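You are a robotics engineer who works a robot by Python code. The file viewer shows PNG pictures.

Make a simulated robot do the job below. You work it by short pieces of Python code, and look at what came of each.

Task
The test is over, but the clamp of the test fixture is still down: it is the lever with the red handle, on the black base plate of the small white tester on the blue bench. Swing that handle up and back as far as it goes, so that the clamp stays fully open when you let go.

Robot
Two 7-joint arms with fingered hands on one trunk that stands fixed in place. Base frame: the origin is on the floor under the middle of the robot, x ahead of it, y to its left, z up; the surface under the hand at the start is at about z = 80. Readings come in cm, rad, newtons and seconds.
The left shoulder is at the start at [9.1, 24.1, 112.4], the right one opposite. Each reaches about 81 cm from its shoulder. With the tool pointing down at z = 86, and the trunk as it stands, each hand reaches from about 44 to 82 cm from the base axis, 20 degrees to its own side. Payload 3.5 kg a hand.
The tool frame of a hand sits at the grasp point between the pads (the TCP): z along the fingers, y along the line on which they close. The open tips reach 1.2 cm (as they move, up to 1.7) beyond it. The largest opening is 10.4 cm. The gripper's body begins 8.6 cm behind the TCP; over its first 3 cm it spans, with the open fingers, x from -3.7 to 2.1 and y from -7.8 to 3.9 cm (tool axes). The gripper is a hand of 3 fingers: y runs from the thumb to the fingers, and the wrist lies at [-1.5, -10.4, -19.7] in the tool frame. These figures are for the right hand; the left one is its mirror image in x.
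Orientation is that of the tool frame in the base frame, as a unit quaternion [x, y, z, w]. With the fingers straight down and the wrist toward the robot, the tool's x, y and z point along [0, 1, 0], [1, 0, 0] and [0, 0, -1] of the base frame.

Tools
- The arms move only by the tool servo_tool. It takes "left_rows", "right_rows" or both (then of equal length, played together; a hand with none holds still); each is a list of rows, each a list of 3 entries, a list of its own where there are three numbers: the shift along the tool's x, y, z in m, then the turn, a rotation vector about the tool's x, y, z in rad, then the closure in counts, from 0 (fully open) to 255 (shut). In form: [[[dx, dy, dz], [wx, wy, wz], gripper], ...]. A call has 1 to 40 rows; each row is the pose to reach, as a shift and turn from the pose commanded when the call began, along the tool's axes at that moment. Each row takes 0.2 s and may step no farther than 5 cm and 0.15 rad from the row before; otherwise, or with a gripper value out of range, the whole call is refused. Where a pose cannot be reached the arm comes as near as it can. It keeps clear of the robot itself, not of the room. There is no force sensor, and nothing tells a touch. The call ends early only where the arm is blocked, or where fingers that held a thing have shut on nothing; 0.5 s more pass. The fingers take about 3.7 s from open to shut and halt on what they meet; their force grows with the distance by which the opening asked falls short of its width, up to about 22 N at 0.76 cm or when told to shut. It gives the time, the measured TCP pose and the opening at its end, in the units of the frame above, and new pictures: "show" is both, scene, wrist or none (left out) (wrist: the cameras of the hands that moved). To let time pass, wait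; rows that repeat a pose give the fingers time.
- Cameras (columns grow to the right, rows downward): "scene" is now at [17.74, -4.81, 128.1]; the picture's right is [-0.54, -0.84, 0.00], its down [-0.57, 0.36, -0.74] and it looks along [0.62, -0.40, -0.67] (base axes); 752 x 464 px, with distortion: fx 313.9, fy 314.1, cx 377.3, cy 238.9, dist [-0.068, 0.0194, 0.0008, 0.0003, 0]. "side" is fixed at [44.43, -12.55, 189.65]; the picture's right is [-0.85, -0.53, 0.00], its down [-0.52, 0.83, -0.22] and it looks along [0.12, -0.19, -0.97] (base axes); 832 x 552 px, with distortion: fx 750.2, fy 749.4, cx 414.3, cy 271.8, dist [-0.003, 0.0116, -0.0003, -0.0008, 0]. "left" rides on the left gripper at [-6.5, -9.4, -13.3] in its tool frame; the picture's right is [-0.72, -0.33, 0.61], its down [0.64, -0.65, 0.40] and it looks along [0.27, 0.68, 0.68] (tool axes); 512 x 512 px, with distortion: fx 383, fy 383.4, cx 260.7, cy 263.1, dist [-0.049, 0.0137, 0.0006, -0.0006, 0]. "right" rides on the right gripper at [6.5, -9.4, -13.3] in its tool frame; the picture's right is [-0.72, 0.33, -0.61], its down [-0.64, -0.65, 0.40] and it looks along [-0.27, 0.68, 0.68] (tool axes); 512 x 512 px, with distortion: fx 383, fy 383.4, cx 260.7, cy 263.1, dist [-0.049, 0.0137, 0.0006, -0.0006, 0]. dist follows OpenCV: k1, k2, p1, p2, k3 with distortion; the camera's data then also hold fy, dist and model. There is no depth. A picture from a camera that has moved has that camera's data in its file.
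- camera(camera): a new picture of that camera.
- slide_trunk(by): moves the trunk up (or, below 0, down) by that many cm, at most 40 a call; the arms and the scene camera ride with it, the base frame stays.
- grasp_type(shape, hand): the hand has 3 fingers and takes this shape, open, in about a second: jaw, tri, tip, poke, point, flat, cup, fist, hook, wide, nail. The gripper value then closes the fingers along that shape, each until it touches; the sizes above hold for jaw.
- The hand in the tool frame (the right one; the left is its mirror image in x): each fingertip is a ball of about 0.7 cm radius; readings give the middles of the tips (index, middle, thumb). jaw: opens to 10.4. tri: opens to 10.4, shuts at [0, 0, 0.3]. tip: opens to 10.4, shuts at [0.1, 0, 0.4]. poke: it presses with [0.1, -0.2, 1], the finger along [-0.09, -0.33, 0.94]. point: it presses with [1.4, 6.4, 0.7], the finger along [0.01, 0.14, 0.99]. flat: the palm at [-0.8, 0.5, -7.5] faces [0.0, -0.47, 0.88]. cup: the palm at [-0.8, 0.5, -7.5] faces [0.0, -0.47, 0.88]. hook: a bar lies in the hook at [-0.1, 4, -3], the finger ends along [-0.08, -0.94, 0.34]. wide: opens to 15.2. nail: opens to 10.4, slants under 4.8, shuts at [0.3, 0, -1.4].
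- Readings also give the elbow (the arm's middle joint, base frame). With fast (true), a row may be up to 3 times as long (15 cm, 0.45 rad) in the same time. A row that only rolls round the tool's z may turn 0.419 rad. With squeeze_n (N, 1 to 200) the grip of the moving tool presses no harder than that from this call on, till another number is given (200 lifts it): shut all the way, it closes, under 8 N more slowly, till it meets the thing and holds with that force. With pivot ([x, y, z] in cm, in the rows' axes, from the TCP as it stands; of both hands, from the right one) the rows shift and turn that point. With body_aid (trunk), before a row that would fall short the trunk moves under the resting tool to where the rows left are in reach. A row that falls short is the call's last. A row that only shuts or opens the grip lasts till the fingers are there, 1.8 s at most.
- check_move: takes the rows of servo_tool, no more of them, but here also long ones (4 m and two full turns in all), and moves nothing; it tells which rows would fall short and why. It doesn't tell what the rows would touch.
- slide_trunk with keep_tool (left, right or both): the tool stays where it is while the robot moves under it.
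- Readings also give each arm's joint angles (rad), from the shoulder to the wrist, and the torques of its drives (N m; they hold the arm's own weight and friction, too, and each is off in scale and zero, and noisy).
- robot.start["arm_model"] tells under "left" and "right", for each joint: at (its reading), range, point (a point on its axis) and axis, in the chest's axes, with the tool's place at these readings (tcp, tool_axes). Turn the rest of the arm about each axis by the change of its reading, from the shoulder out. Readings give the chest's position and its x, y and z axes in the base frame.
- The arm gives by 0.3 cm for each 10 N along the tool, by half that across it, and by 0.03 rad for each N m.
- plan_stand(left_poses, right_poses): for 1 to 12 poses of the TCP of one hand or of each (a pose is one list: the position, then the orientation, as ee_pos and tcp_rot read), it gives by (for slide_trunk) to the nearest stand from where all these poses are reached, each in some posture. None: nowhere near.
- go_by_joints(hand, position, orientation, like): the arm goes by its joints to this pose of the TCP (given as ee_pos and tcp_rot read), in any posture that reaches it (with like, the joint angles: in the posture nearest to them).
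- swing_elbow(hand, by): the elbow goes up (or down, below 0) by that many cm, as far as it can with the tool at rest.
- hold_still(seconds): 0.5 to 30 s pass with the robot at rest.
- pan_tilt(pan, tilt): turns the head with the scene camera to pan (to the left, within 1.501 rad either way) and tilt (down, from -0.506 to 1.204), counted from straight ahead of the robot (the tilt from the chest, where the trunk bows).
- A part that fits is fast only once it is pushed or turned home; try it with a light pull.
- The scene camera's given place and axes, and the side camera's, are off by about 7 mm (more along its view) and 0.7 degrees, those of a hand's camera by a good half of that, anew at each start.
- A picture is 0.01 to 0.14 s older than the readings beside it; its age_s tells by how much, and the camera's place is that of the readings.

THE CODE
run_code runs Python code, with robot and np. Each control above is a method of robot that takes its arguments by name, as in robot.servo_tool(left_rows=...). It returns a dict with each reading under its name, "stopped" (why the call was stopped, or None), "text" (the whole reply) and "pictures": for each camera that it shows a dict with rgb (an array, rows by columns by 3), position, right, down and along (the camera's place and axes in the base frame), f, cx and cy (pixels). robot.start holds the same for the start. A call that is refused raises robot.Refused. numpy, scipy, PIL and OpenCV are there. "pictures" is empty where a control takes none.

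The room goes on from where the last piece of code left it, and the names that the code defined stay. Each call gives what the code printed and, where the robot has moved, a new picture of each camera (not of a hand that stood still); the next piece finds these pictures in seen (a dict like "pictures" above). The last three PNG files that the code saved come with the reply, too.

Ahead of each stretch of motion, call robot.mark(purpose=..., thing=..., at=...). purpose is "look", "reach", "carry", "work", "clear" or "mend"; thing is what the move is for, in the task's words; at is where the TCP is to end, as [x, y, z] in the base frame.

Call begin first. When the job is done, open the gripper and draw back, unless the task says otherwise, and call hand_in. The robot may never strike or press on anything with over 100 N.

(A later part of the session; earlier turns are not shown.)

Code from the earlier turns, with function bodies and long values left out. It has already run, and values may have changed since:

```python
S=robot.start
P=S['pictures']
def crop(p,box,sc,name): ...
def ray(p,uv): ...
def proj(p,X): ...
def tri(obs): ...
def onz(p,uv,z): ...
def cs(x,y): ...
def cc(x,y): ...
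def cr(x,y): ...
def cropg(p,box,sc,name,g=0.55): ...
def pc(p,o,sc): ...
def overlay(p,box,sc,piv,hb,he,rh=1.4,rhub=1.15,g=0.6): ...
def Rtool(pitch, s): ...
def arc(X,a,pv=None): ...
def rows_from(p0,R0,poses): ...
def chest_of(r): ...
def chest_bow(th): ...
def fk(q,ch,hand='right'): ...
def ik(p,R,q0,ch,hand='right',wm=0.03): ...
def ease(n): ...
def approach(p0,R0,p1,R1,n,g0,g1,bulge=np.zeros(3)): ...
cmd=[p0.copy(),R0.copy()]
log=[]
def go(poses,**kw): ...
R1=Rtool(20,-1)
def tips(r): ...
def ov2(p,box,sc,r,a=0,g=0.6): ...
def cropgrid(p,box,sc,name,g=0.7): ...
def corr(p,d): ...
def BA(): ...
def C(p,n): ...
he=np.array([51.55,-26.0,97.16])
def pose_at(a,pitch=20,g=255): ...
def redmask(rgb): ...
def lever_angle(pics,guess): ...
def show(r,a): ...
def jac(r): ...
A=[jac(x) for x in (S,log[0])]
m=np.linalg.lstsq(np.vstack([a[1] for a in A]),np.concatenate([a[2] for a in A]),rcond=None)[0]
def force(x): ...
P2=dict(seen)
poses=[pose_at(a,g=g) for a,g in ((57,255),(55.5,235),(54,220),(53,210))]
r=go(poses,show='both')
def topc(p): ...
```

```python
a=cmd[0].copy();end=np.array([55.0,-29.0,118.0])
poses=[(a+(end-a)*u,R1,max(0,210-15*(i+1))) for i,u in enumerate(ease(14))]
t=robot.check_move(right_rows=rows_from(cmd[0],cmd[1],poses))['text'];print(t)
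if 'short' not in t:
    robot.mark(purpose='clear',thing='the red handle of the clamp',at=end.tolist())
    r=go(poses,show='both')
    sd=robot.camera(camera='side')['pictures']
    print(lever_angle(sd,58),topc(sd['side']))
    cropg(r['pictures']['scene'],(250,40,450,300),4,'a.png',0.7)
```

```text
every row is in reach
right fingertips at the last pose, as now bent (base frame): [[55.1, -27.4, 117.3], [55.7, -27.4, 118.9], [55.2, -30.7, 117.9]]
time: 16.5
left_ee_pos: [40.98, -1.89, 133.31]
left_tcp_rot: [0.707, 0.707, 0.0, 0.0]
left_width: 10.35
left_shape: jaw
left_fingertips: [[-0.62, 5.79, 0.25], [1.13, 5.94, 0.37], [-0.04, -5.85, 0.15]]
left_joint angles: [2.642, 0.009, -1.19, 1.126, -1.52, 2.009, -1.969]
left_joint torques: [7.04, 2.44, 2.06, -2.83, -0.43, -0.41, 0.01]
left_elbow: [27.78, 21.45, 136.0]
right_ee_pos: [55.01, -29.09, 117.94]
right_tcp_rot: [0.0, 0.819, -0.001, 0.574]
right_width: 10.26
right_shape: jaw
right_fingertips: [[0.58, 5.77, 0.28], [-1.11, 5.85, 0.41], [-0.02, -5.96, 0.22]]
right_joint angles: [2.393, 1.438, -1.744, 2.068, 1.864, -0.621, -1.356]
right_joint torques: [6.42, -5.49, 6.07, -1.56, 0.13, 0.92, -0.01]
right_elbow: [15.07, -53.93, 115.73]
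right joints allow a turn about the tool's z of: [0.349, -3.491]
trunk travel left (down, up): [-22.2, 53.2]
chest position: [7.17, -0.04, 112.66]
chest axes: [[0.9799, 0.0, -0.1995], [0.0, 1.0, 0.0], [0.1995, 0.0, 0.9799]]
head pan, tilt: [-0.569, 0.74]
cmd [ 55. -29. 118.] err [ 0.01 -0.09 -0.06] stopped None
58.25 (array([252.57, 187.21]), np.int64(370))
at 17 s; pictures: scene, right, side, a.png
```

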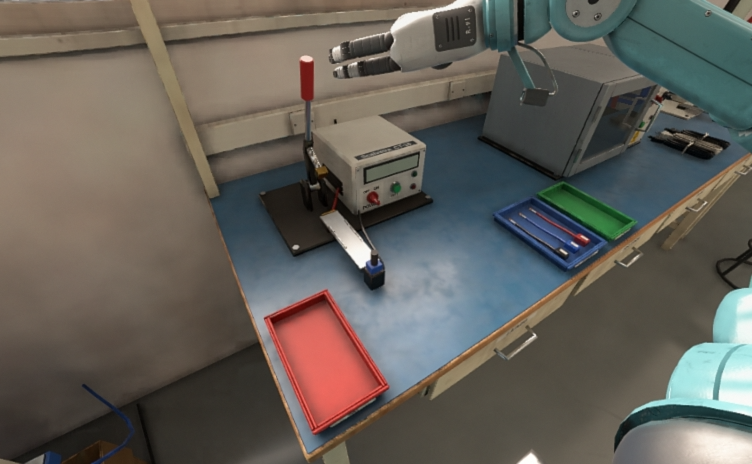

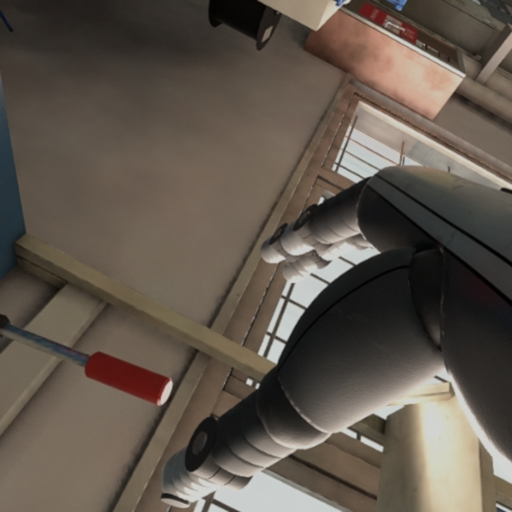

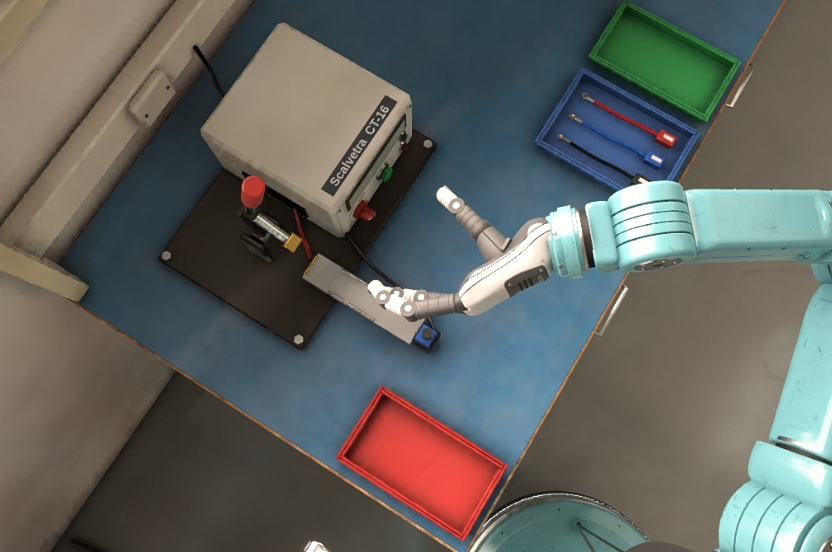

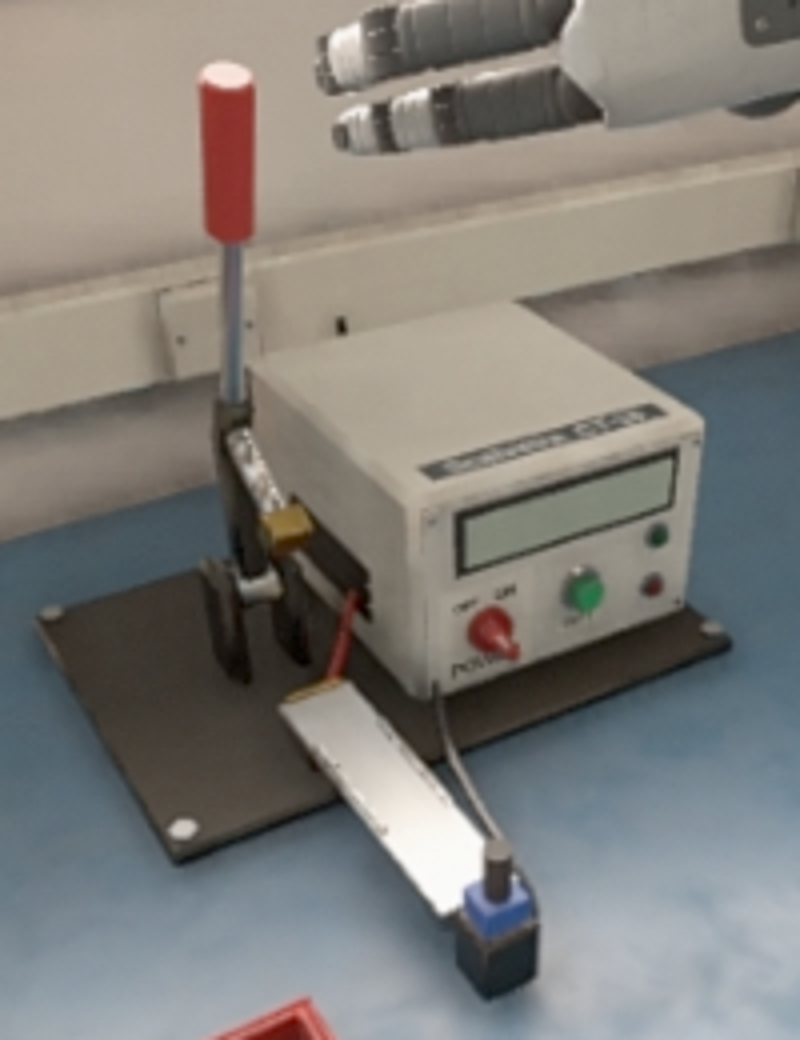

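Request:
hand_in()

```text
Handed in.
```

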